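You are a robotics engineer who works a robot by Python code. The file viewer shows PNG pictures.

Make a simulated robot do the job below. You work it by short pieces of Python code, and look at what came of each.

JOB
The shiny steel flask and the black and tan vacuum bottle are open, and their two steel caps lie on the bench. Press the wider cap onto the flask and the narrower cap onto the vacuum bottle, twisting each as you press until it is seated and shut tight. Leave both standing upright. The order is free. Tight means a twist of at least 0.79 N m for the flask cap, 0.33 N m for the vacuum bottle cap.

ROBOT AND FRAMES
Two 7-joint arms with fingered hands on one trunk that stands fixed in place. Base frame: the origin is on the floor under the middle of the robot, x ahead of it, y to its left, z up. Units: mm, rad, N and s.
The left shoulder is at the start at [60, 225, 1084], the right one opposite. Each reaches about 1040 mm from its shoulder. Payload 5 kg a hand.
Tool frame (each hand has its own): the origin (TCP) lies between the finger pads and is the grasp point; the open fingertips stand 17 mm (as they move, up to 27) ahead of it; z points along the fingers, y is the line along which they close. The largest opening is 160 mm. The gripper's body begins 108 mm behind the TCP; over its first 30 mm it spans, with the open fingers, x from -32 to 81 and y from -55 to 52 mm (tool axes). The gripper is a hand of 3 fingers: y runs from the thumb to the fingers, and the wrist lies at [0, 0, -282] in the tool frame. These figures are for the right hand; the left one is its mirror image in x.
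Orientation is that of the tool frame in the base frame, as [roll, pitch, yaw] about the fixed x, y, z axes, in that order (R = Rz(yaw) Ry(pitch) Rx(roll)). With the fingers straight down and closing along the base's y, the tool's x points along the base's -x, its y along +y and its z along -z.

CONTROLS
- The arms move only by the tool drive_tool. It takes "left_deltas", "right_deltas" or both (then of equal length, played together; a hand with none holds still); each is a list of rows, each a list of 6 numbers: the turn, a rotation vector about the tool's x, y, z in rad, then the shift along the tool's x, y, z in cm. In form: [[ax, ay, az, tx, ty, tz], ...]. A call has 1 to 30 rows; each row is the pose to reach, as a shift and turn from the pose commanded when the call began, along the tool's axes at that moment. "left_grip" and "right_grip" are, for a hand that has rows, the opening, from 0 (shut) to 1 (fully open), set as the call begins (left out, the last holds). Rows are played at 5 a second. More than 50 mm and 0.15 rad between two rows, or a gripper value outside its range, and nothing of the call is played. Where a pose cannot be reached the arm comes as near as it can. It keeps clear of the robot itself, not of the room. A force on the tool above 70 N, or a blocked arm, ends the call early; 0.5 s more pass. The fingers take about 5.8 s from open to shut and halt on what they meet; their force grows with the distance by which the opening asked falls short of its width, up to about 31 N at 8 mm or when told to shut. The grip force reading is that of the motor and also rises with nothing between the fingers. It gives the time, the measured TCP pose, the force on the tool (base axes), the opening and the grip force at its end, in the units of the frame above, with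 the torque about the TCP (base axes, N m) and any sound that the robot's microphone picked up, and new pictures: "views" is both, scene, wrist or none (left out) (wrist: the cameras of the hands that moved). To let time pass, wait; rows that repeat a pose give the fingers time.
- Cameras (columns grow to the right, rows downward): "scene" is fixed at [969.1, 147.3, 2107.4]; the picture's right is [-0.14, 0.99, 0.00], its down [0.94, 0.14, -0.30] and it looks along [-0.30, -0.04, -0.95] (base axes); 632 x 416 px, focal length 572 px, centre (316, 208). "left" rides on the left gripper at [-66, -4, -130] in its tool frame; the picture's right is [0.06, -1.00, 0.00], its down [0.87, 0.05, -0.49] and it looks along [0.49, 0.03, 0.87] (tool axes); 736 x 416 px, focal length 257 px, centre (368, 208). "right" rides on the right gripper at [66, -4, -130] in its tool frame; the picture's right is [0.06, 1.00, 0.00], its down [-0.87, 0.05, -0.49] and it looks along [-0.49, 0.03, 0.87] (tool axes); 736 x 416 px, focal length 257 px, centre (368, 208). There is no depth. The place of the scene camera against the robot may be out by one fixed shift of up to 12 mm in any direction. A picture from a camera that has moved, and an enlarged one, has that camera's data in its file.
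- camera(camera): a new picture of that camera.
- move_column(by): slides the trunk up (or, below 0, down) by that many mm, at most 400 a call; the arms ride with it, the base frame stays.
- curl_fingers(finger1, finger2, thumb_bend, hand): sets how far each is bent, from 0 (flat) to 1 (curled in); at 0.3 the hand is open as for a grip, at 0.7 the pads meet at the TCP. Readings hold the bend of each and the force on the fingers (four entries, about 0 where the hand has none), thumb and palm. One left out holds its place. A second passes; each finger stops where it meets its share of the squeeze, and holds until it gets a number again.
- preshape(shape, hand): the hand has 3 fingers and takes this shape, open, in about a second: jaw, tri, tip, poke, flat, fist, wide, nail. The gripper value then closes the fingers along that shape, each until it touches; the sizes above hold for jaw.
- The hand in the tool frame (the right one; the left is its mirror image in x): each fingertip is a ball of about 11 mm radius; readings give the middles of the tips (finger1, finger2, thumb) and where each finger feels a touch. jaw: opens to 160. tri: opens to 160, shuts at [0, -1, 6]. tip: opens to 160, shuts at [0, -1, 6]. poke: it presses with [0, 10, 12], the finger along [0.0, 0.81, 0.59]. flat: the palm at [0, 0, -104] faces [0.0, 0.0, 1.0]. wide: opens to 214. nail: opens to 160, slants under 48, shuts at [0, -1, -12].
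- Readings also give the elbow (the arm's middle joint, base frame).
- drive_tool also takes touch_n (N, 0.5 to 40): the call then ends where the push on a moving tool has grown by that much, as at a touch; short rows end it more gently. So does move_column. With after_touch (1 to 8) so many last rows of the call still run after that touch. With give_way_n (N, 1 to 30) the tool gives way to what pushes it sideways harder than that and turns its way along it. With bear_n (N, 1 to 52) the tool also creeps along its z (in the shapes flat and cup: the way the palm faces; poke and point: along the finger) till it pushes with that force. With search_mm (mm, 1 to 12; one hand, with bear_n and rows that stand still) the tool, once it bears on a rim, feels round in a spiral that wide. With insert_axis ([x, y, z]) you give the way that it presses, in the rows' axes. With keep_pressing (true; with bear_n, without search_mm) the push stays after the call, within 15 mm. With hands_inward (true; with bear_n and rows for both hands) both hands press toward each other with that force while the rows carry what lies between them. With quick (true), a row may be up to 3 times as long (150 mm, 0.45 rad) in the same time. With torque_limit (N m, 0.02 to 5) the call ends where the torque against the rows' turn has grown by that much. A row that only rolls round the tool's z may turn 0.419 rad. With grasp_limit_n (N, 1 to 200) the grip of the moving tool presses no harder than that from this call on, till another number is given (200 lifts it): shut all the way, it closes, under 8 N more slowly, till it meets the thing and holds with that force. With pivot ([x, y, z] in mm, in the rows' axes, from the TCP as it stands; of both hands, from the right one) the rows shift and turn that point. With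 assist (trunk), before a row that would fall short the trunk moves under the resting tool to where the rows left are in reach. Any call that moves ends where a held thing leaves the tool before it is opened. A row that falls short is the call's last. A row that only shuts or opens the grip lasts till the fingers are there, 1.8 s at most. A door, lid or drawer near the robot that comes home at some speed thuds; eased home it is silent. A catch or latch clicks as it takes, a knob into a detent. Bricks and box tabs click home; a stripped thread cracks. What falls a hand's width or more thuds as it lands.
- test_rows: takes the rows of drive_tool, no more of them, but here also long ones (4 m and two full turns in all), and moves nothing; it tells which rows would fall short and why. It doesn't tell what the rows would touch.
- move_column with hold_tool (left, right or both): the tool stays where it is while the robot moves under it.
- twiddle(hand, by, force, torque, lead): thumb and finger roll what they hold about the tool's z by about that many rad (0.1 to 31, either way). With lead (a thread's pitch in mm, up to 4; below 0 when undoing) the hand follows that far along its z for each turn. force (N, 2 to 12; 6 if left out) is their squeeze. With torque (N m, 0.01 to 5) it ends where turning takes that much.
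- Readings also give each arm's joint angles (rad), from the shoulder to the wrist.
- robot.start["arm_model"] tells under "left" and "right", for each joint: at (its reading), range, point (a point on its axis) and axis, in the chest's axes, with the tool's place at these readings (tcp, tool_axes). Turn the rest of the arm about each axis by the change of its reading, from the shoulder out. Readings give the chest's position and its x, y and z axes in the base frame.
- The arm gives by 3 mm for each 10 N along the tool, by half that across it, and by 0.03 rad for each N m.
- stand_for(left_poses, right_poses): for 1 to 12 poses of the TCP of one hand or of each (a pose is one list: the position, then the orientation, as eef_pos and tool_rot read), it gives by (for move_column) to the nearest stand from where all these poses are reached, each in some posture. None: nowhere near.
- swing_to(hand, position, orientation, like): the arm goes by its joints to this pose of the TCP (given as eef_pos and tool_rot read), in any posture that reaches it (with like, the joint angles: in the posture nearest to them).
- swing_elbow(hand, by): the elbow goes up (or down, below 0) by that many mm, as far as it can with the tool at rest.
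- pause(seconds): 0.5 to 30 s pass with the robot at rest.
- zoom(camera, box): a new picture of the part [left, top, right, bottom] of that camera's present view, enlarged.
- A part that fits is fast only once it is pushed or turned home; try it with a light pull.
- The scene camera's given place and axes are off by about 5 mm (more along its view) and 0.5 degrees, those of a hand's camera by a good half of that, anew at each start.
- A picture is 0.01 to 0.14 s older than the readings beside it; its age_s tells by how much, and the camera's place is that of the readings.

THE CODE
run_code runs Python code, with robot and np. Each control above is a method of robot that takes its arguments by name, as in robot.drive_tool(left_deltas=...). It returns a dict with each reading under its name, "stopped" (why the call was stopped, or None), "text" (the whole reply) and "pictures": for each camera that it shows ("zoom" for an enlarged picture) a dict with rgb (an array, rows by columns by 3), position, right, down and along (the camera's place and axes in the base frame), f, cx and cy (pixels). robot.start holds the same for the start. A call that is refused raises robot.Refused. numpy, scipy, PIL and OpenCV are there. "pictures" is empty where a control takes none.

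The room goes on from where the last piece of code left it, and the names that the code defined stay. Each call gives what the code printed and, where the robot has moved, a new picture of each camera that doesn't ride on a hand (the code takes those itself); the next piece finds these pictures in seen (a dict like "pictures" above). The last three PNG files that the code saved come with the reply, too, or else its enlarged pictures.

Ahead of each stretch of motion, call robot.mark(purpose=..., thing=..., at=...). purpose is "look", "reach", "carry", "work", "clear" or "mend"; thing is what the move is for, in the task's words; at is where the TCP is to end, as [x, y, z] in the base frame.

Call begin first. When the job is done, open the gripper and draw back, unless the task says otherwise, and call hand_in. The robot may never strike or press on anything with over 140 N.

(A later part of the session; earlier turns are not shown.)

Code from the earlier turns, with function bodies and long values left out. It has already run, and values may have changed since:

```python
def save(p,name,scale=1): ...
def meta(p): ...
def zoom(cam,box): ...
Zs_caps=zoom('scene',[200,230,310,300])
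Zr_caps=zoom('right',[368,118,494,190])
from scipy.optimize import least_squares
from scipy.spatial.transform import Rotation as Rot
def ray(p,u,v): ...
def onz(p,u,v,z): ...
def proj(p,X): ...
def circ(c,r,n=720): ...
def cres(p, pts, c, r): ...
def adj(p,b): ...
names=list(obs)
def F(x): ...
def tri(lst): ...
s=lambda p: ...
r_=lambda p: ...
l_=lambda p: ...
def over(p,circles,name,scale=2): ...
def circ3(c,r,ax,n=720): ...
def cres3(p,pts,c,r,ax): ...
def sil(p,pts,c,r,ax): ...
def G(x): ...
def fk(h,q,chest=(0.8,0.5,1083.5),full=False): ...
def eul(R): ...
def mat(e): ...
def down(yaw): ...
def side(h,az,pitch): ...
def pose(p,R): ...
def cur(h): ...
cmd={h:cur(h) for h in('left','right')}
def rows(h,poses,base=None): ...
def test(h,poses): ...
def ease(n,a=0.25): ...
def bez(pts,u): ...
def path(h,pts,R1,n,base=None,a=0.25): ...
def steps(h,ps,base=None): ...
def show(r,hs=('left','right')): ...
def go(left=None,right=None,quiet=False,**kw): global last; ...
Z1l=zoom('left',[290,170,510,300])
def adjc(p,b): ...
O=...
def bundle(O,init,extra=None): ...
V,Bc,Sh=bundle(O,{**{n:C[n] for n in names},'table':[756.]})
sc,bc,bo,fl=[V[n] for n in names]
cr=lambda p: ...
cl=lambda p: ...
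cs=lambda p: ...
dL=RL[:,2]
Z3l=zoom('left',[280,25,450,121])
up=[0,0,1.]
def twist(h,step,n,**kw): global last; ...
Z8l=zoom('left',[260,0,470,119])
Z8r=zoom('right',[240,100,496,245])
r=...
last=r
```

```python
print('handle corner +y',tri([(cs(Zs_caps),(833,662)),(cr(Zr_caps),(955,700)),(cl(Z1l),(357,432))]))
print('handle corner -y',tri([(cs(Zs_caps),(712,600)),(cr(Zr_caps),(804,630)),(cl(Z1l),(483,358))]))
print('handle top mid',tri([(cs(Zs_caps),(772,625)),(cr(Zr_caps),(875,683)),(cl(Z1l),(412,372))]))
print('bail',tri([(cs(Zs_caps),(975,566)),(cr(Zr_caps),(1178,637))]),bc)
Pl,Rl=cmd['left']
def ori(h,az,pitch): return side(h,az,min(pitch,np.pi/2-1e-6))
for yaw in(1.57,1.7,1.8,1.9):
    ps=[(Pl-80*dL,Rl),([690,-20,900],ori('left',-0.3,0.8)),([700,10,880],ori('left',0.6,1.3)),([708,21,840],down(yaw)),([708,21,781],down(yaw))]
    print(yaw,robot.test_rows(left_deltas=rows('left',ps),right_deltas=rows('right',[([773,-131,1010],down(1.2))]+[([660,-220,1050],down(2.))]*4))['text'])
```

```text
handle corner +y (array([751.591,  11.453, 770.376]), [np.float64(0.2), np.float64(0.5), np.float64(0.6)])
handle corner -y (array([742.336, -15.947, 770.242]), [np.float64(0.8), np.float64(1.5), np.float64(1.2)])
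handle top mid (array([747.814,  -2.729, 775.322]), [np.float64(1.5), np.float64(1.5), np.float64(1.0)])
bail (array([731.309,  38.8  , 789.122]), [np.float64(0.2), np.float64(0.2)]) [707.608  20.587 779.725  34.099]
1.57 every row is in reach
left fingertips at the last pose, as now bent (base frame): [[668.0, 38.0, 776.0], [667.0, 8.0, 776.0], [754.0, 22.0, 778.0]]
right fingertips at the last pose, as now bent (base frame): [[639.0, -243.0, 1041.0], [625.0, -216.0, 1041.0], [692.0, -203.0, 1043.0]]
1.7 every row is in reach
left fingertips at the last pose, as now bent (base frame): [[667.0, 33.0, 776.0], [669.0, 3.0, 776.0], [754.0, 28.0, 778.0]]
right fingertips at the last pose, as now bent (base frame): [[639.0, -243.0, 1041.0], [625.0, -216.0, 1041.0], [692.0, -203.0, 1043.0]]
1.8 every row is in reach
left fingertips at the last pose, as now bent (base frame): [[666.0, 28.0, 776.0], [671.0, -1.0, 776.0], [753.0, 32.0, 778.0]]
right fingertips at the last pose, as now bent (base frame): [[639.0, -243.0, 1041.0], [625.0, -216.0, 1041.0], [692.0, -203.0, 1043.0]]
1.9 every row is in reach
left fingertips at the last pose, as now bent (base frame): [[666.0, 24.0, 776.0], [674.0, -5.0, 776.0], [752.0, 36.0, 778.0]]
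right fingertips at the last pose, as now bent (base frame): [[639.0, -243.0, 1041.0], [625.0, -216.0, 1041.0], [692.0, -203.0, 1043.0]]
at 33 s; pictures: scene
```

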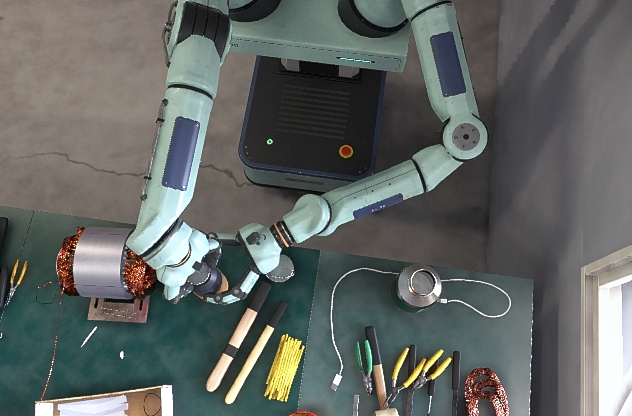

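```python
def spheres(h,P,R,g):
    m=1 if h=='right' else -1;S=[]
    for sx in(-15,15):S+=[(sx,g/2+11,6,13),(sx,g/2+30,-20,15),(sx,g/2*0.8+48,-50,17),(sx,g/2*0.4+46,-78,17),(sx,45,-105,17)]
    S+=[(0,-(g/2+12),5,13),(0,-(g/2+38),-22,16),(0,-(g/2*0.6+75),-55,18),(0,-(g/2*0.3+60),-80,18),(0,-45,-105,18),(0,0,-150,50),(66,-4,-125,22),(0,0,-210,60),(0,0,-282,80)]
    S=np.array(S,float);S[:,0]*=m
    return np.array(P)+S[:,:3]@R.T,S[:,3]
def dcyl(X,r,c,rad,top):
    a=np.hypot(X[:,0]-c[0],X[:,1]-c[1])-rad;b=X[:,2]-top
    return (np.where((a<0)&(b<0),np.maximum(a,b),np.hypot(np.maximum(a,0),np.maximum(b,0)))-r).min()
def dbox(X,r,lo,hi):return (np.linalg.norm(np.maximum(0,np.maximum(np.array(lo)-X,X-np.array(hi))),axis=1)-r).min()
def clear(pl,pr,gl,gr):
    for i,(a,b) in enumerate(zip(pl,pr)):
        XL,rl=spheres('left',*a,gl);XR,rr=spheres('right',*b,gr)
        o=[(np.linalg.norm(XL[:,None]-XR[None],axis=2)-rl[:,None]-rr[None]).min()]
        for X,rad in((XL,rl),(XR,rr)):
            o+=[min(dcyl(X,rad,(774,-131),37,915),dcyl(X,rad,(774,-131),26,943)),min(dcyl(X,rad,(720,337.7),50,880),dcyl(X,rad,(723,337.7),34,930)),dbox(X,rad,(670,-450,0),(880,-228,935)),(X[:,2]-rad).min()-760]
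        print(i,np.round(a[0]),np.round(b[0]),np.round(o))
Rz=lambda a:Rot.from_euler('z',a).as_matrix()
def hold(ps,n):return ps+[ps[-1]]*(n-len(ps))
def pad(u,k,n):return np.r_[np.zeros(k),u,np.ones(n-k-len(u))]
def plan2():
    n=26
    Pl,Rl=cmd['left'];Pr,Rr=cmd['right']
    ul=np.interp(np.arange(1,n+1),[0,1,2,5,9,16,n],[0,.04,.12,.4,.6,.8,1])
    PL=bez([Pl,Pl-150*dL,[bc[0],bc[1],900],[bc[0],bc[1],840]],ul)
    rv=Rot.from_matrix(Rl.T@down(1.85)).as_rotvec();wl=pad(ease(23,0.13),3,n)
    pl=[(PL[i],Rl@Rot.from_rotvec(rv*wl[i]).as_matrix()) for i in range(n)]
    ur=np.interp(np.arange(1,n+1),[0,1,3,6,12,20,n],[0,.025,.11,.28,.65,.92,1])
    PR=bez([Pr,Pr+[0,0,70],Pr+[-20,-15,90],[640,-190,1020],[590,-130,960]],ur)
    Re=side('right',0.9,0.9)@Rz(0.1);rv2=Rot.from_matrix(Rr.T@Re).as_rotvec();wr=pad(ease(23,0.13),3,n);print(rv,rv2)
    pr=[(PR[i],Rr@Rot.from_rotvec(rv2*wr[i]).as_matrix()) for i in range(n)]
    return pl,pr
pl,pr=plan2();print(steps('left',pl),steps('right',pr));clear(pl,pr,96,70)
print(robot.test_rows(left_deltas=rows('left',pl),right_deltas=rows('right',pr))['text'])
print([np.round(p[1][:,2],2) for p in pl[::3]]);print([np.round(p[1][:,2],2) for p in pr[::3]])
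```

```text
[-1.874  0.372 -2.114] [ 0.915  0.087 -2.633]
(np.float64(18.699590002620294), 0.1423995422143634) (np.float64(15.838391708010526), 0.13939386023727043)
0 [ 769. -124.  868.] [ 773. -131.  948.] [ 29.   9. 144.  50.  61.   7. 375.  61. 169.]
1 [ 759. -111.  870.] [ 772. -132.  959.] [ 46.  12. 138.  63.  63.  10. 378.  66. 180.]
2 [748. -96. 872.] [ 771. -132.  970.] [ 67.  20. 131.  78.  66.  16. 382.  70. 191.]
3 [738. -81. 875.] [ 767. -134.  984.] [ 79.  29. 129.  92.  69.  27. 389.  75. 204.]
4 [729. -65. 877.] [ 760. -138.  996.] [ 87.  39. 137. 106.  75.  38. 399.  82. 216.]
5 [724. -56. 879.] [ 750. -142. 1005.] [ 87.  41. 157. 109.  81.  48. 410.  88. 223.]
6 [719. -47. 880.] [ 736. -147. 1011.] [ 78.  41. 180. 111.  77.  55. 421.  82. 227.]
7 [715. -38. 881.] [ 721. -151. 1014.] [ 70.  42. 203. 114.  73.  60. 433.  75. 227.]
8 [711. -29. 882.] [ 706. -155. 1014.] [ 58.  42. 200. 119.  70.  62. 443.  69. 225.]
9 [709. -24. 883.] [ 690. -157. 1012.] [ 50.  40. 197. 121.  68.  63. 438.  64. 222.]
10 [708. -18. 883.] [ 675. -159. 1009.] [ 54.  39. 196. 121.  66.  67. 430.  60. 217.]
11 [706. -13. 883.] [ 660. -159. 1004.] [ 44.  40. 197. 125.  65.  73. 419.  59. 210.]
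12 [705.  -7. 882.] [ 651. -159. 1002.] [ 31.  42. 199. 131.  64.  79. 411.  57. 206.]
13 [704.  -2. 881.] [ 643. -158.  998.] [ 31.  43. 202. 139.  63.  87. 404.  55. 202.]
14 [704.   4. 879.] [ 636. -156.  995.] [ 45.  44. 207. 149.  62.  96. 399.  53. 197.]
15 [704.   9. 877.] [ 628. -154.  991.] [ 47.  46. 212. 158.  60. 105. 395.  52. 193.]
16 [705.  12. 874.] [ 621. -152.  986.] [ 15.  50. 217. 168.  60. 116. 394.  52. 189.]
17 [705.  14. 871.] [ 614. -149.  982.] [ -7.  56. 224. 178.  60. 122. 394.  52. 184.]
18 [706.  16. 867.] [ 608. -145.  977.] [-11.  65. 230. 189.  60. 119. 394.  53. 180.]
19 [706.  18. 864.] [ 602. -141.  972.] [  7.  74. 225. 192.  61. 115. 395.  56. 176.]
20 [707.  19. 860.] [ 600. -140.  970.] [ 37.  83. 221. 192.  61. 111. 398.  54. 175.]
21 [707.  19. 856.] [ 598. -138.  968.] [ 69.  95. 216. 195.  63. 107. 403.  54. 174.]
22 [707.  20. 852.] [ 596. -136.  966.] [ 85. 102. 210. 199.  64. 104. 405.  53. 174.]
23 [707.  20. 848.] [ 594. -134.  964.] [ 95. 100. 205. 202.  65. 102. 407.  51. 173.]
24 [708.  21. 844.] [ 592. -132.  962.] [ 95.  98. 201. 199.  64. 101. 408.  50. 172.]
25 [708.  21. 840.] [ 590. -130.  960.] [ 96.  97. 199. 197.  61. 101. 407.  51. 170.]
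every row is in reach
left fingertips at the last pose, as now bent (base frame): [[666.0, 25.0, 835.0], [673.0, -4.0, 835.0], [753.0, 34.0, 837.0]]
right fingertips at the last pose, as now bent (base frame): [[621.0, -135.0, 960.0], [606.0, -153.0, 941.0], [566.0, -100.0, 956.0]]
[array([ 0.62, -0.78, -0.12]), array([ 0.63, -0.77, -0.12]), array([ 0.77, -0.61, -0.19]), array([ 0.86, -0.38, -0.34]), array([ 0.84, -0.17, -0.52]), array([ 0.71,  0.  , -0.71]), array([ 0.49,  0.09, -0.87]), array([ 0.22,  0.08, -0.97]), array([ 0.01,  0.01, -1.  ])]
[array([ 0.  ,  0.01, -1.  ]), array([ 0.01,  0.01, -1.  ]), array([ 0.11, -0.03, -0.99]), array([ 0.24, -0.02, -0.97]), array([ 0.36,  0.04, -0.93]), array([ 0.44,  0.14, -0.89]), array([ 0.47,  0.26, -0.84]), array([ 0.45,  0.39, -0.8 ]), array([ 0.39,  0.48, -0.78])]
at 33 s; pictures: scene
```

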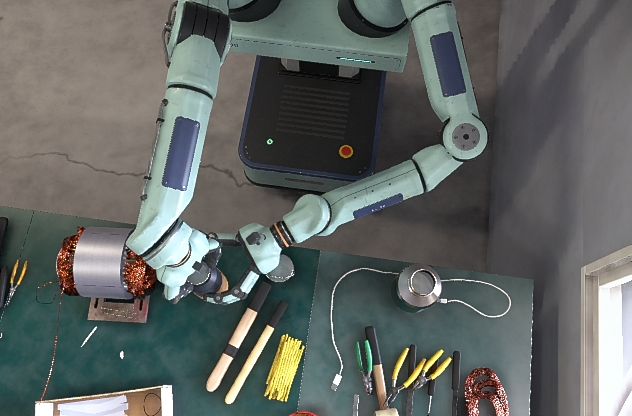

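```python
def plan2():
    n=27
    Pl,Rl=cmd['left'];Pr,Rr=cmd['right']
    ul=np.interp(np.arange(1,n+1),[0,1,2,5,9,16,n],[0,.04,.12,.4,.6,.8,1])
    PL=bez([Pl,Pl-150*dL,[bc[0],bc[1],900],[bc[0],bc[1],840]],ul)
    wl=pad(ease(24,0.12),3,n)
    pl=[(PL[i],ori('left',-0.9+0.3*wl[i],0.12+(np.pi/2-0.12)*wl[i])@Rz(-2.45*wl[i])) for i in range(n)]
    ur=np.interp(np.arange(1,n+1),[0,1,3,6,12,20,n],[0,.025,.12,.3,.65,.92,1])
    PR=bez([Pr,Pr+[0,0,70],Pr+[-20,-25,100],[620,-240,1040],[590,-160,960]],ur)
    Re=side('right',0.9,0.8);rv2=Rot.from_matrix(Rr.T@Re).as_rotvec();wr=wl;print(rv2)
    pr=[(PR[i],Rr@Rot.from_rotvec(rv2*wr[i]).as_matrix()) for i in range(n)]
    return pl,pr
pl,pr=plan2();print(steps('left',pl),steps('right',pr));clear(pl,pr,96,110)
print(robot.test_rows(left_deltas=rows('left',pl),right_deltas=rows('right',pr))['text'])
```

```text
[ 1.07   0.155 -2.679]
(np.float64(18.699590002620294), 0.14705427679512434) (np.float64(16.895516925313373), 0.1367474601649959)
0 [ 769. -124.  868.] [ 773. -131.  949.] [ 17.   9. 144.  50.  61.  27. 368.  54. 170.]
1 [ 759. -111.  870.] [ 772. -132.  962.] [ 35.  12. 138.  63.  63.  29. 373.  61. 183.]
2 [748. -96. 872.] [ 770. -134.  975.] [ 57.  20. 131.  78.  66.  34. 378.  64. 196.]
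3 [738. -81. 875.] [ 765. -139.  991.] [ 81.  30. 126.  93.  72.  43. 389.  70. 211.]
4 [729. -65. 877.] [ 756. -145. 1003.] [ 89.  42. 125. 108.  84.  53. 403.  78. 222.]
5 [724. -56. 879.] [ 744. -153. 1013.] [ 84.  46. 130. 115.  80.  61. 419.  86. 229.]
6 [719. -47. 880.] [ 731. -161. 1019.] [ 80.  50. 138. 123.  75.  68. 437.  77. 231.]
7 [715. -38. 881.] [ 717. -169. 1022.] [ 80.  53. 147. 129.  71.  73. 454.  70. 231.]
8 [711. -29. 882.] [ 702. -176. 1024.] [ 86.  55. 152. 135.  68.  77. 466.  66. 230.]
9 [709. -24. 883.] [ 687. -182. 1023.] [ 96.  53. 159. 138.  65.  80. 462.  65. 226.]
10 [708. -18. 883.] [ 671. -187. 1021.] [108.  52. 167. 141.  63.  82. 455.  67. 222.]
11 [706. -13. 883.] [ 656. -190. 1017.] [ 86.  50. 175. 146.  62.  86. 448.  69. 215.]
12 [705.  -7. 882.] [ 647. -191. 1014.] [ 72.  50. 181. 151.  62.  90. 440.  67. 210.]
13 [704.  -2. 881.] [ 638. -192. 1010.] [ 68.  50. 179. 157.  62.  96. 433.  65. 205.]
14 [704.   4. 879.] [ 630. -191. 1005.] [ 74.  52. 179. 164.  62. 103. 427.  62. 200.]
15 [704.   9. 877.] [ 622. -190. 1000.] [ 92.  54. 181. 171.  62. 112. 422.  59. 194.]
16 [705.  12. 874.] [ 615. -187.  995.] [109.  53. 187. 177.  63. 121. 418.  55. 189.]
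17 [705.  14. 871.] [ 608. -184.  988.] [100.  55. 187. 185.  64. 132. 415.  51. 183.]
18 [705.  16. 868.] [ 603. -179.  982.] [ 99.  60. 185. 192.  64. 142. 413.  46. 178.]
19 [706.  17. 865.] [ 598. -174.  976.] [104.  67. 184. 201.  64. 140. 411.  40. 173.]
20 [706.  18. 862.] [ 596. -172.  973.] [112.  76. 185. 210.  64. 132. 415.  35. 173.]
21 [707.  19. 858.] [ 595. -170.  971.] [123.  86. 186. 220.  65. 124. 420.  31. 173.]
22 [707.  20. 855.] [ 594. -168.  969.] [123.  97. 189. 222.  66. 117. 423.  30. 173.]
23 [707.  20. 851.] [ 593. -166.  967.] [121. 106. 193. 216.  66. 110. 427.  30. 174.]
24 [707.  20. 847.] [ 592. -164.  964.] [119. 105. 197. 207.  66. 104. 431.  27. 174.]
25 [708.  21. 844.] [ 591. -162.  962.] [118. 100. 199. 200.  64. 100. 432.  26. 174.]
26 [708.  21. 840.] [ 590. -160.  960.] [118.  97. 199. 197.  61.  99. 431.  26. 172.]
every row is in reach
left fingertips at the last pose, as now bent (base frame): [[666.0, 25.0, 835.0], [673.0, -4.0, 835.0], [753.0, 34.0, 837.0]]
right fingertips at the last pose, as now bent (base frame): [[621.0, -163.0, 963.0], [609.0, -181.0, 942.0], [564.0, -132.0, 954.0]]
at 33 s; pictures: scene
```

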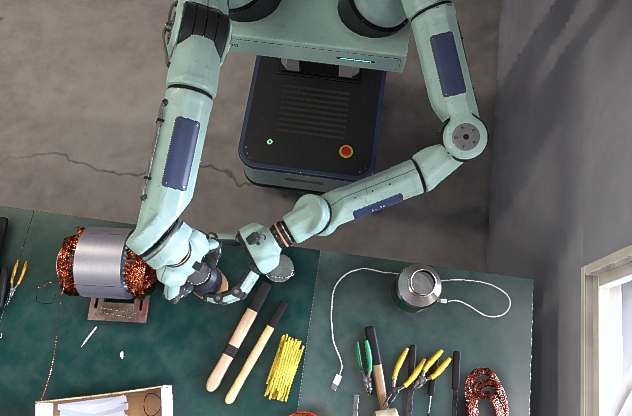

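```python
robot.mark(purpose='clear',thing='vacuum bottle',at=last['right_eef_pos'])
r=go([cmd['left']],[cmd['right']],left_grip=0.6,right_grip=0.43,views='wrist')
over(r['pictures']['left'],[],'a.png');over(r['pictures']['right'],[],'b.png')
```

```text
t 35.3 stopped None chest [0.9, 0.4, 1083.0]
  left {'eef_pos': [774.6, -129.3, 868.0], 'tool_rot': [-3.115, 1.445, 2.254], 'wrist_force': [0.5, -0.2, 0.2], 'mean force': [0.89, 0.13, -0.19], 'ft_torque': [0.0, -0.02, 0.0], 'finger_gap': 96.0, 'grip_force': 0.1, 'bend': [0.46, 0.46, 0.46], 'finger forces': [0.0, 0.0, 0.1, 0.1, 0.0, 0.0], 'fingertips': [[-14.8, 57.5, 6.8], [15.0, 58.1, 6.2], [0.2, -60.7, 4.7]], 'joint angles': [0.579, 1.662, 1.101, 1.576, -0.403, -0.215, 0.26], 'elbow': [412.8, 385.7, 969.7]}
  right {'eef_pos': [774.0, -131.4, 938.7], 'tool_rot': [3.14, 0.008, -1.983], 'wrist_force': [-0.6, 0.1, -0.3], 'mean force': [-1.09, -0.2, 2.02], 'ft_torque': [0.0, -0.03, 0.01], 'finger_gap': 68.7, 'grip_force': 0.0, 'bend': [0.53, 0.53, 0.53], 'finger forces': [0.0, 0.0, 0.1, 0.0, 0.0, 0.1], 'fingertips': [[14.8, 45.8, 6.6], [-14.9, 44.4, 5.7], [0.2, -45.0, 5.1]], 'joint angles': [-0.449, 1.197, -0.857, 0.752, -0.056, 1.669, 3.005], 'elbow': [415.7, -134.1, 1246.6]}
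  {"left joints allow a turn about the tool's z of": [6.283, -4.538], "right joints allow a turn about the tool's z of": [0.349, -6.283]}
at 35 s; pictures: scene, a.png, b.png
```

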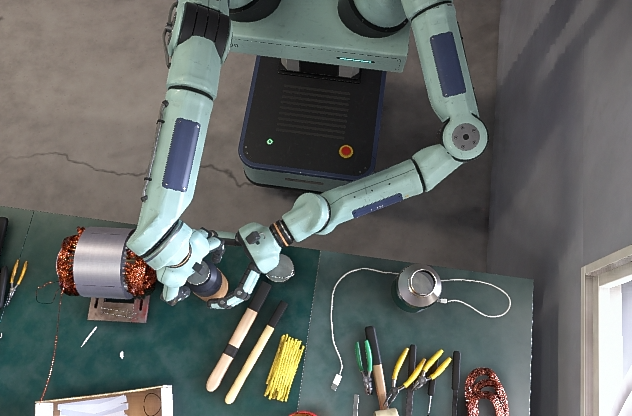

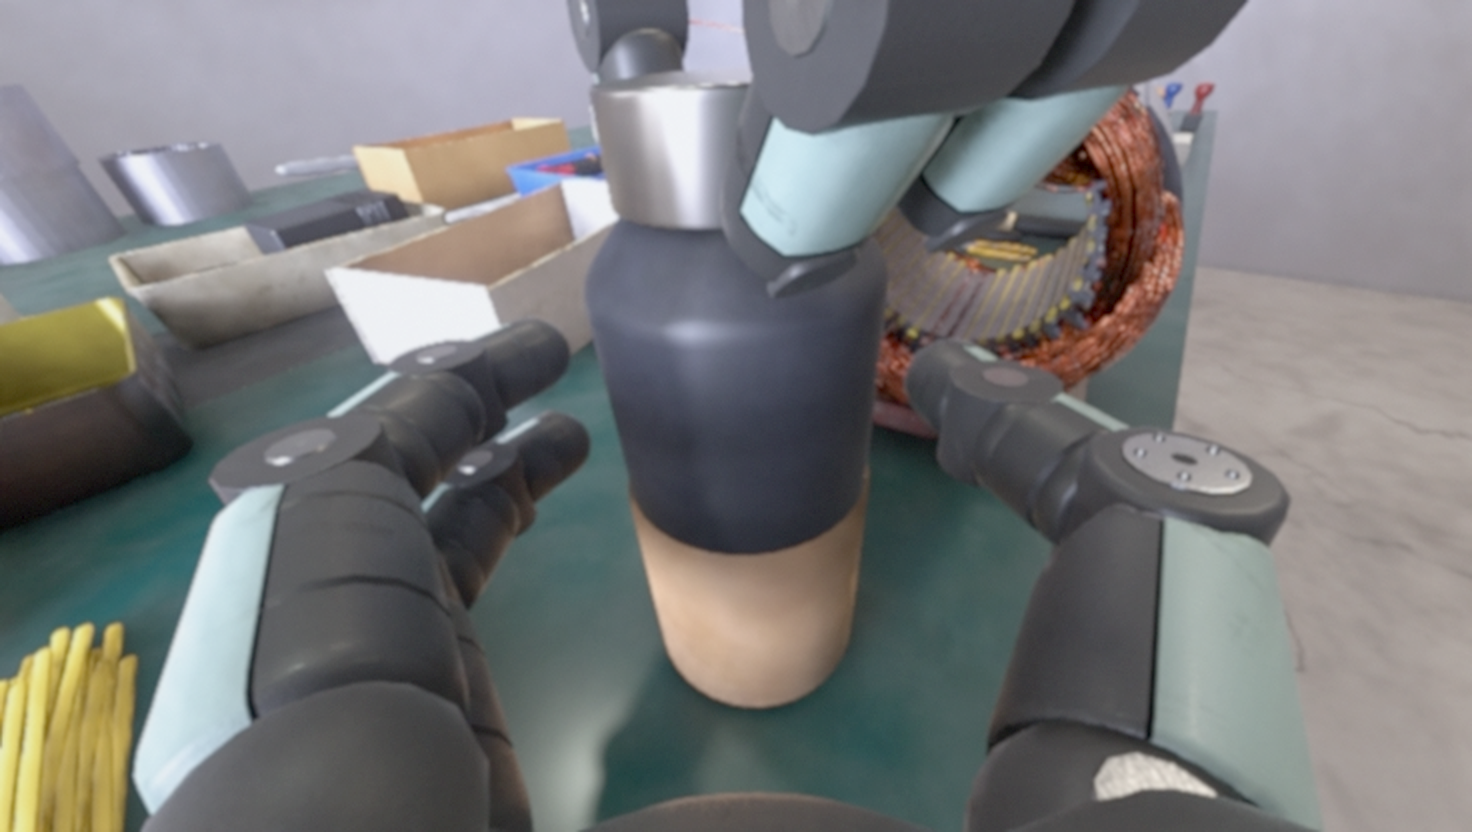

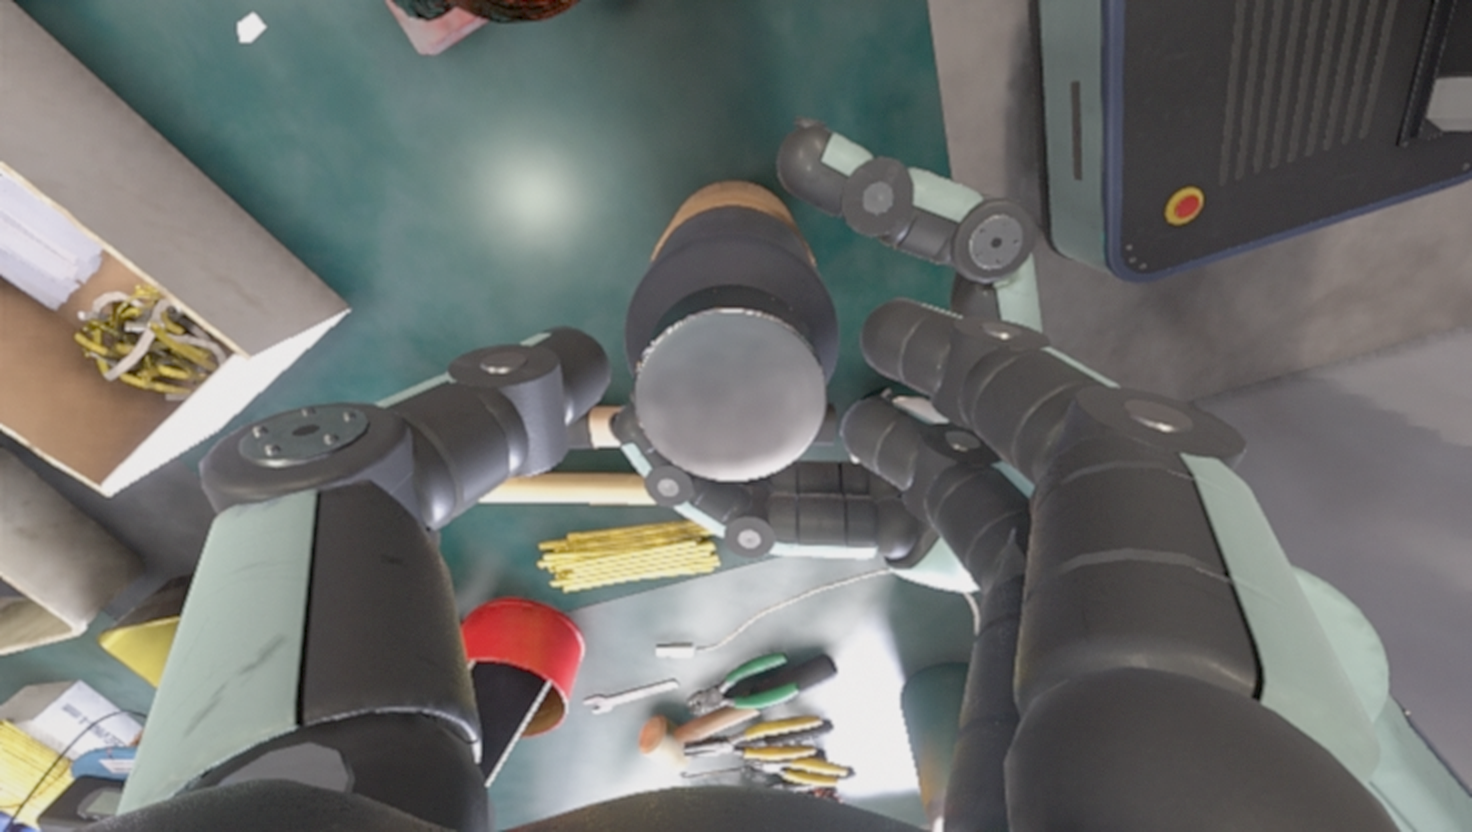

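```python
cmd['right']=cur('right')
pl,pr=plan2();print(steps('left',pl),steps('right',pr))
robot.mark(purpose='reach',thing='wider cap',at=[float(bc[0]),float(bc[1]),780.])
r=go(pl,pr,right_grip=0.62,views='wrist')
L9=r['pictures']['left'];R9=r['pictures']['right']
Z9l=zoom('left',[288,110,448,200])
over(cl(L9),[(bc[:3],bc[3])],'a.png');over(cr(R9),[(bc[:3],bc[3]),(fl[:3],fl[3])],'b.png');over(cl(Z9l),[(bc[:3],bc[3])],'c.png')
```

```text
[ 1.079  0.145 -2.691]
(np.float64(18.699590002620294), 0.14705427679512434) (np.float64(16.934324820901647), 0.13742237191184886)
t 41.9 stopped None chest [-0.7, -0.3, 1083.8]
  left {'eef_pos': [710.7, 20.4, 840.1], 'tool_rot': [3.136, 0.004, -1.307], 'wrist_force': [-0.7, -0.3, -0.4], 'ft_torque': [0.05, -0.02, -0.02], 'finger_gap': 96.1, 'grip_force': 0.1, 'bend': [0.46, 0.46, 0.46], 'finger forces': [0.0, 0.0, 0.1, 0.0, 0.0, 0.0], 'fingertips': [[-14.8, 57.5, 6.8], [15.0, 58.1, 6.2], [0.2, -60.7, 4.7]], 'joint angles': [-0.771, 1.4, -1.152, 1.101, 0.431, 1.456, 2.859], 'elbow': [370.1, 5.7, 1217.1]}
  right {'eef_pos': [590.6, -160.6, 958.2], 'tool_rot': [3.141, -0.774, 0.9], 'wrist_force': [-0.5, 0.7, 1.2], 'ft_torque': [-0.01, -0.05, 0.0], 'finger_gap': 97.6, 'grip_force': 0.1, 'bend': [0.45, 0.45, 0.46], 'finger forces': [0.1, 0.0, 0.1, 0.0, 0.0, 0.0], 'fingertips': [[15.3, 59.6, 5.5], [-14.7, 59.9, 5.8], [-0.2, -61.8, 5.3]], 'joint angles': [0.846, 0.476, 0.86, 2.169, -0.201, 0.248, 0.529], 'elbow': [219.1, -469.1, 1361.9]}
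  {"left joints allow a turn about the tool's z of": [6.283, -0.873], "right joints allow a turn about the tool's z of": [3.665, -4.363]}
at 42 s; pictures: scene, a.png, b.png, c.png
```

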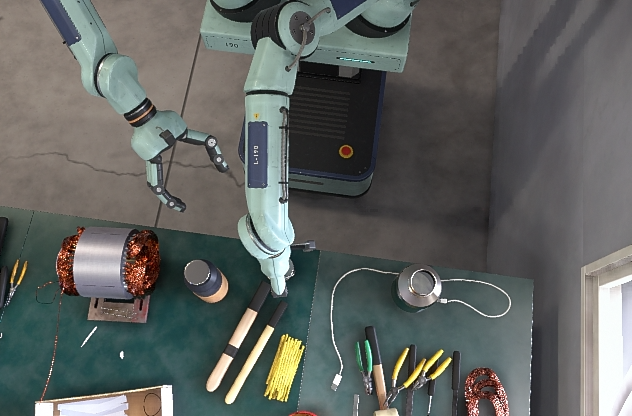

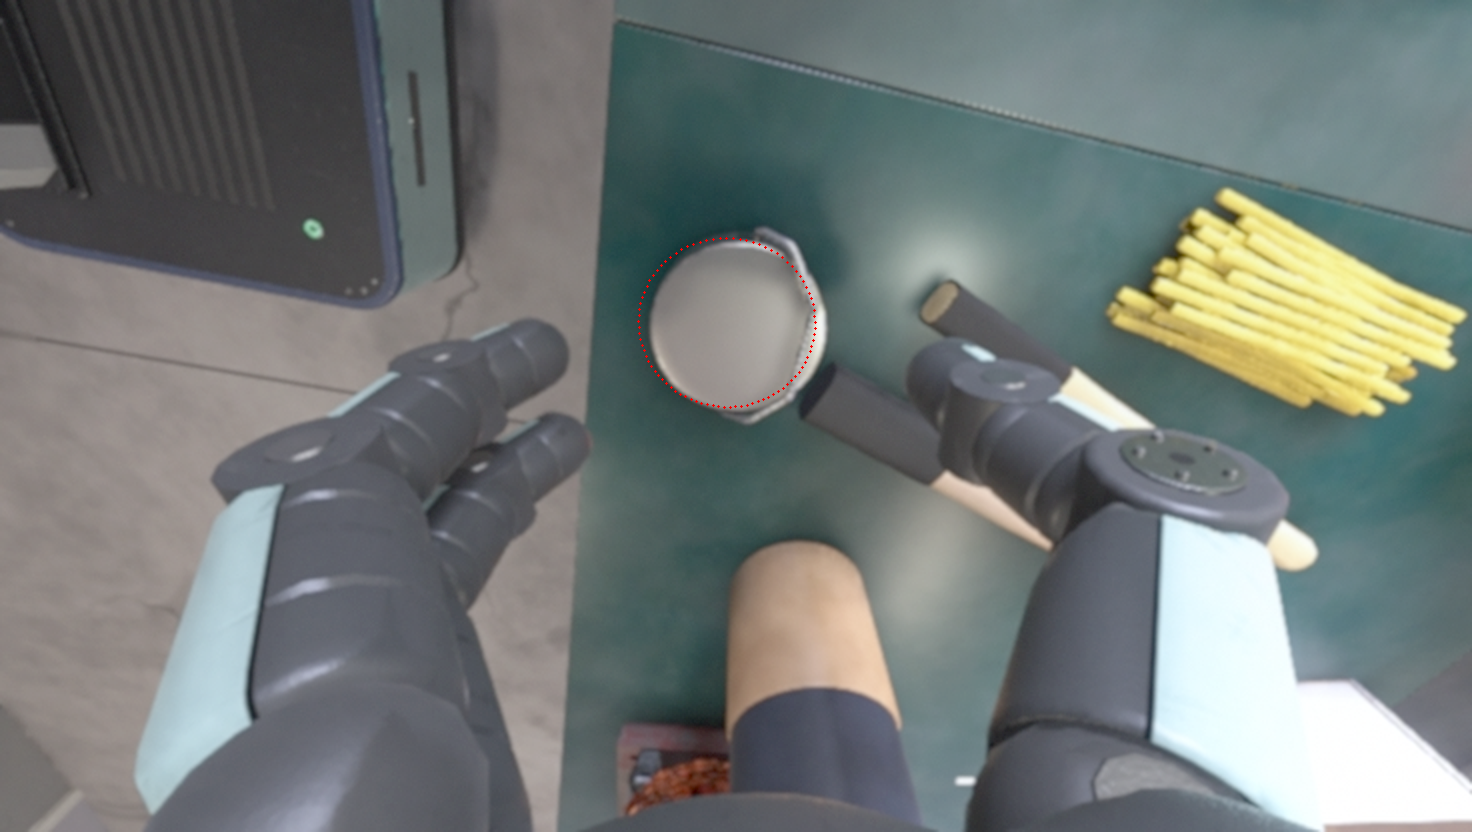

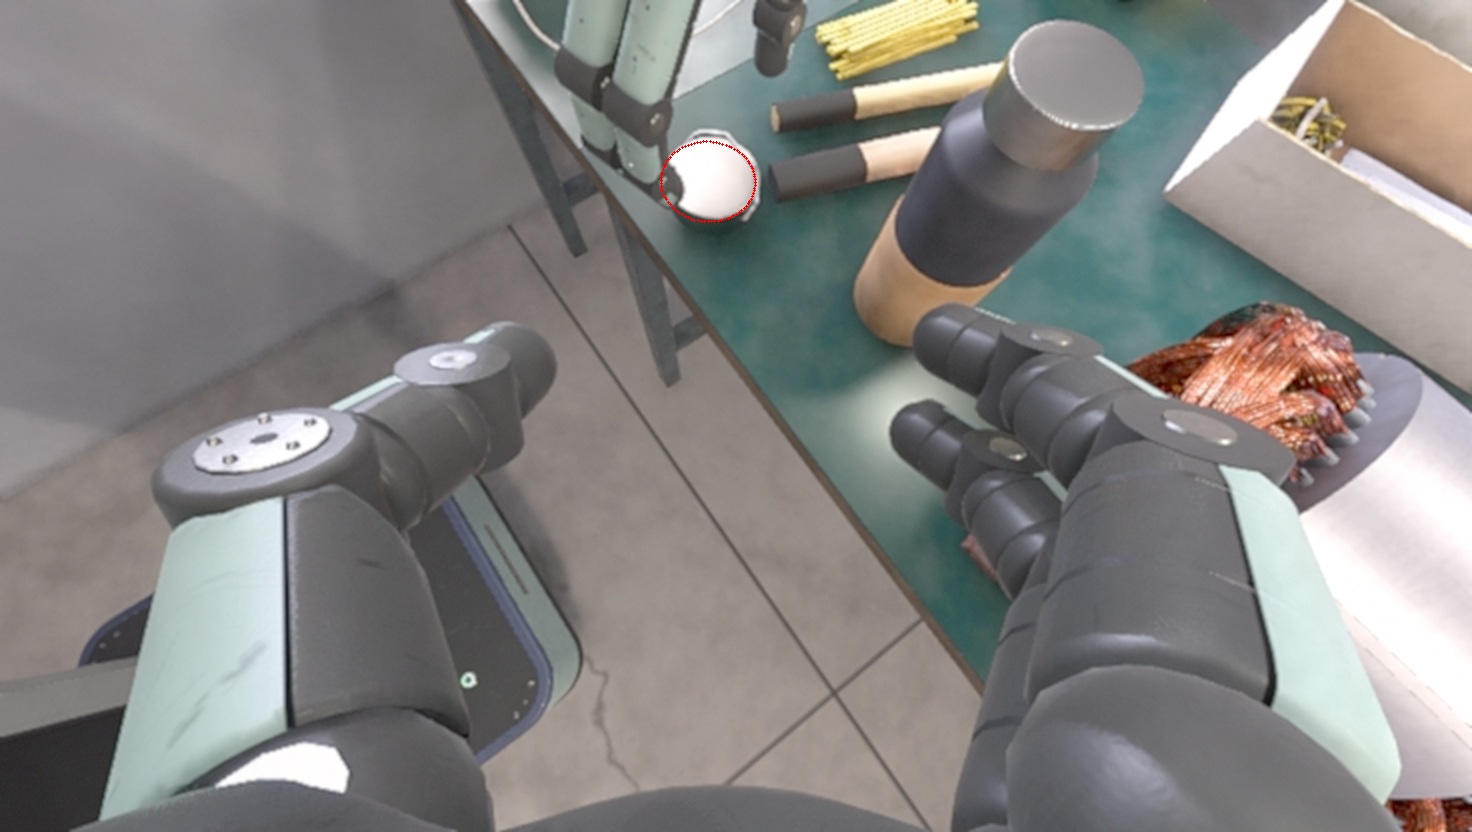

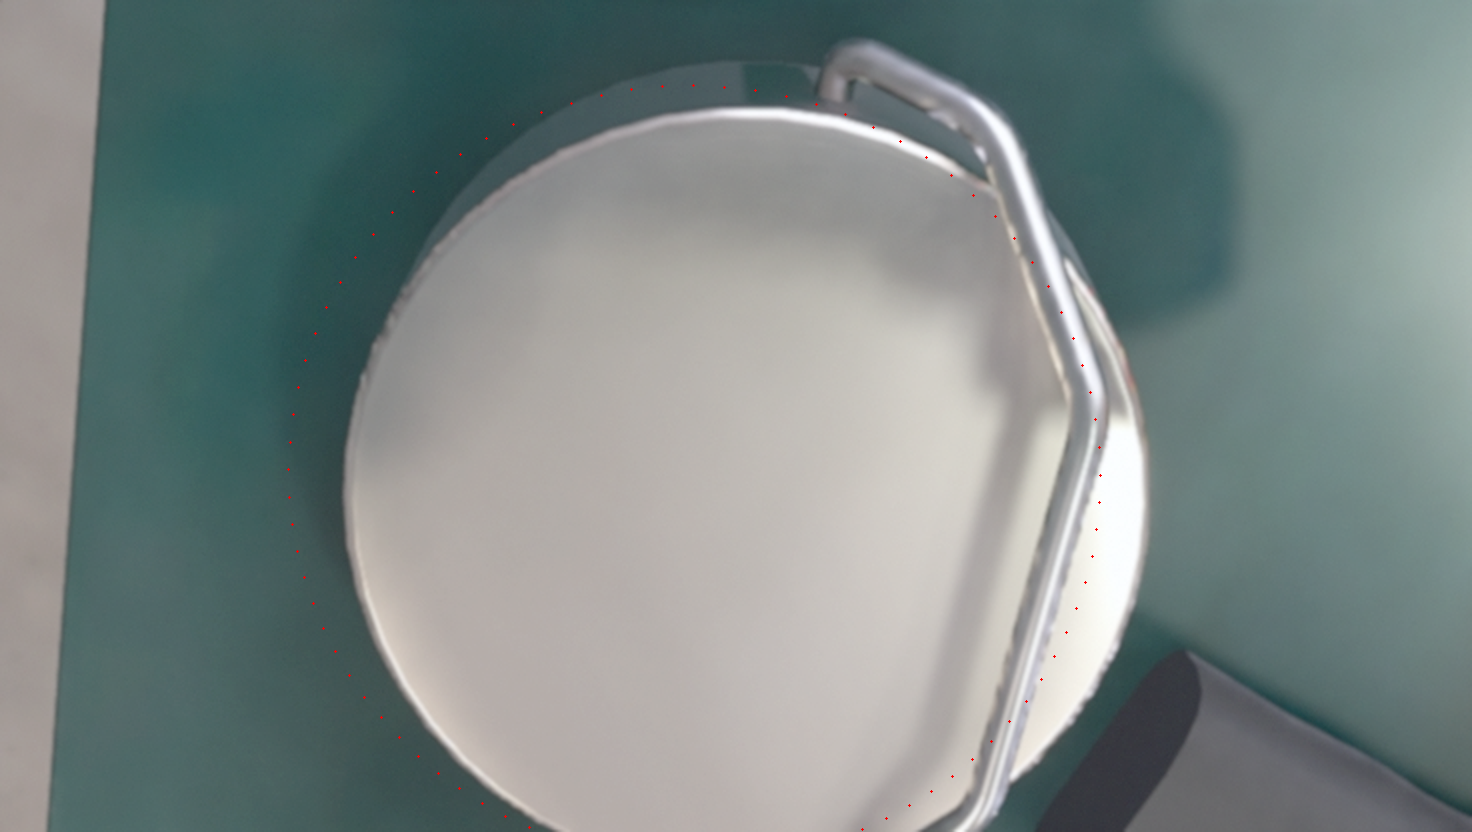

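```python
pts9=[(343,485),(1149,500),(750,106),(432,728),(1075,722)]
f=least_squares(lambda c:cres3(cl(Z9l),pts9,c,bc[3],up),bc[:3]);print(f.x,f.fun,Z9l['position'],L9['position'])
O2=O+[('bcap','l','l9',Z9l,pts9),('bot','l','l3',Z3l,[(212,250),(1125,180),(560,267),(900,238)])]
V2,Bc2,Sh2=bundle(O2,V);print(Sh2)
Z9r=zoom('right',[290,40,420,130]);over(cr(Z9r),[(bc[:3],bc[3])],'a.png')
print(robot.camera(camera='left')['text'])
```

```text
[712.304  19.93  779.467] [ 0.118 -0.22   0.028 -0.192  0.264] [698.1  87.4 970.2] [698.1  87.4 970.2]
scap [ 699.578 -108.54   781.818   25.971] +- [0.418 0.795 0.888 0.08 ]
bcap [709.693  21.783 780.988  34.072] +- [0.363 0.612 0.909 0.091]
bot [ 819.879 -129.152  941.686   21.243] +- [0.607 0.734 0.717 0.095]
fl [725.175 339.013 924.949  27.071] +- [0.518 0.518 1.041 0.101]
table [761.678] +- [0.906]
{'s': array([-0.497, -0.956, -2.099,  0.004,  0.001,  0.003]), 'r': array([ 2.995,  3.535,  3.468, -0.001, -0.   , -0.001]), 'l': array([-1.756, -1.956, -1.118, -0.001,  0.002,  0.002])} rms 0.8632338557787456 max 3.363150955673145
{'l0': array([ 0.088,  0.064, -0.115,  0.   ,  0.001, -0.   ]), 'l1': array([-0.382, -0.02 ,  0.147, -0.001, -0.001,  0.   ]), 'l3': array([ 0.52 ,  0.066,  0.292, -0.   ,  0.   ,  0.   ]), 'l9': array([-0.296, -0.189, -0.369,  0.   , -0.   , -0.   ]), 'r0': array([ 0.271,  0.233,  0.056, -0.   ,  0.   , -0.   ]), 'r1': array([-0.151, -0.092,  0.083,  0.   , -0.   , -0.   ])}
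taken
at 42 s; pictures: a.png
```

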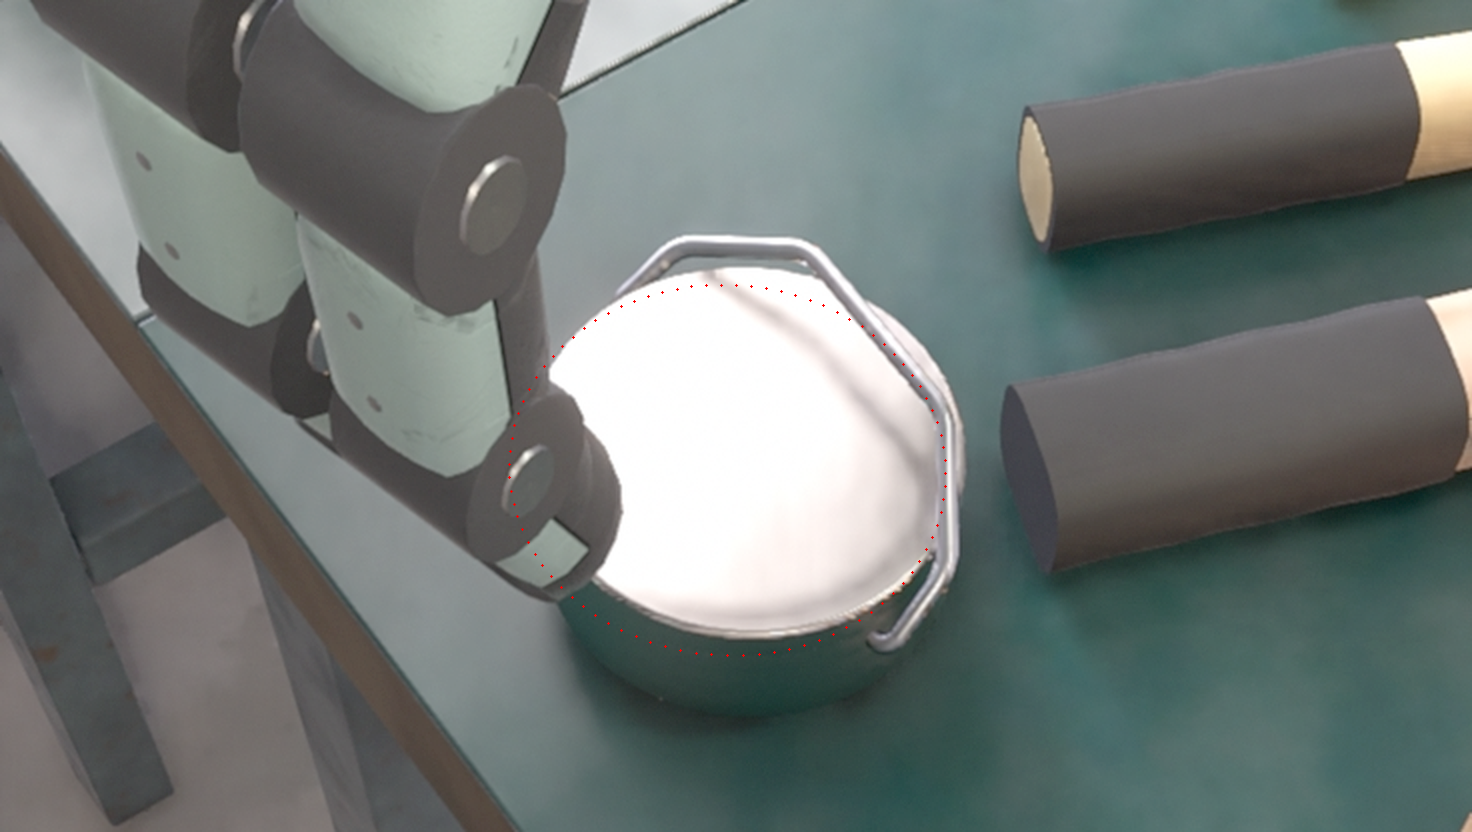

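```python
O2+=[('bcap','r','r9',Z9r,[(965,450),(745,267),(750,640),(620,597)]),('bcapb','r','r9',Z9r,[(745,715),(600,665)])]
V,Bc,Sh=bundle(O2,V2);sc,bc,bo,fl=[V[n] for n in names]
g=[bc[0]-1.0,bc[1],781.]
robot.mark(purpose='reach',thing='wider cap',at=[float(v) for v in g])
r=go(left=path('left',[[g[0],g[1],815],g],None,6,a=0.4),left_grip=0.52)
if r['stopped'] is None and abs(r['left_wrist_force'][2])<4:
    r=go(left=[cmd['left']],left_grip=0.0,grasp_limit_n=200,views='wrist')
Z10l=zoom('left',[248,120,488,256]);Z10r=zoom('right',[280,30,440,120])
over(Z10l,[],'a.png');over(Z10r,[],'b.png')
```

```text
scap [ 699.872 -109.912  780.317   26.033] +- [0.298 0.348 0.513 0.069]
bcap [709.917  20.791 779.609  34.175] +- [0.274 0.29  0.503 0.072]
bot [ 820.412 -130.336  940.621   21.312] +- [0.467 0.431 0.513 0.087]
fl [724.926 338.77  923.776  27.133] +- [0.507 0.502 0.797 0.097]
table [760.043] +- [0.513]
{'s': array([-0.388, -1.511, -3.681,  0.004,  0.   ,  0.002]), 'r': array([ 1.599,  2.454,  3.701, -0.001, -0.   , -0.002]), 'l': array([-1.534, -1.494, -0.118, -0.001,  0.002,  0.002])} rms 0.9044603801364379 max 3.4210995643240114
t 43.3 stopped None chest [-0.8, 0.0, 1083.8]
  left {'eef_pos': [711.6, 22.3, 781.9], 'tool_rot': [3.136, 0.004, -1.308], 'wrist_force': [0.1, -0.5, 0.6], 'ft_torque': [0.05, 0.02, -0.04], 'finger_gap': 82.7, 'grip_force': 0.1, 'bend': [0.5, 0.49, 0.49], 'finger forces': [0.1, 0.0, 0.0, 0.1, 0.1, 0.0], 'fingertips': [[-15.0, 50.9, 5.6], [15.2, 51.3, 5.9], [0.2, -52.7, 5.2]], 'joint angles': [-0.737, 1.473, -1.119, 1.1, 0.504, 1.36, 2.876], 'elbow': [382.2, 4.6, 1188.3]}
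  right {'eef_pos': [590.7, -158.7, 958.9], 'tool_rot': [-3.14, -0.774, 0.898], 'wrist_force': [-0.1, -0.3, 0.5], 'ft_torque': [0.0, 0.03, 0.0], 'finger_gap': 97.6, 'grip_force': 0.1, 'bend': [0.45, 0.45, 0.46], 'finger forces': [0.0, 0.0, 0.0, 0.0, 0.0, 0.0], 'fingertips': [[15.3, 59.6, 5.5], [-14.7, 59.9, 5.8], [-0.2, -61.8, 5.3]], 'joint angles': [0.845, 0.476, 0.859, 2.169, -0.201, 0.246, 0.532], 'elbow': [217.3, -468.3, 1360.9]}
  {"left joints allow a turn about the tool's z of": [6.283, -0.524]}
t 45.0 stopped None chest [-0.7, 0.1, 1083.8]
  left {'eef_pos': [711.7, 22.6, 781.7], 'tool_rot': [3.136, 0.004, -1.308], 'wrist_force': [-0.3, 0.1, -1.0], 'mean force': [-0.04, -0.1, -0.07], 'ft_torque': [-0.02, 0.02, 0.01], 'finger_gap': 58.1, 'grip_force': 31.0, 'bend': [0.55, 0.55, 0.56], 'finger forces': [13.8, 14.8, 0.0, 0.0, 28.4, 0.0], 'fingertips': [[-15.1, 39.9, 6.9], [14.7, 41.9, 6.1], [-0.2, -40.1, 4.1]], 'touch': [[-13.2, 32.4, 5.8], [14.2, 34.2, 5.0], [0.6, -31.3, 3.3]], 'joint angles': [-0.737, 1.473, -1.117, 1.101, 0.504, 1.358, 2.876], 'elbow': [382.2, 4.6, 1188.3]}
  right {'eef_pos': [590.7, -158.6, 958.9], 'tool_rot': [-3.14, -0.774, 0.898], 'wrist_force': [-0.4, 0.0, 0.0], 'mean force': [-0.03, 0.18, -0.01], 'ft_torque': [-0.01, -0.02, 0.0], 'finger_gap': 97.6, 'grip_force': 0.1, 'bend': [0.45, 0.45, 0.46], 'finger forces': [0.0, 0.0, 0.0, 0.0, 0.0, 0.0], 'fingertips': [[15.3, 59.6, 5.5], [-14.7, 59.9, 5.8], [-0.2, -61.8, 5.3]], 'joint angles': [0.845, 0.476, 0.859, 2.169, -0.201, 0.246, 0.532], 'elbow': [219.3, -468.3, 1360.9]}
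  {"left joints allow a turn about the tool's z of": [6.283, -0.524]}
at 45 s; pictures: scene, a.png, b.png
```

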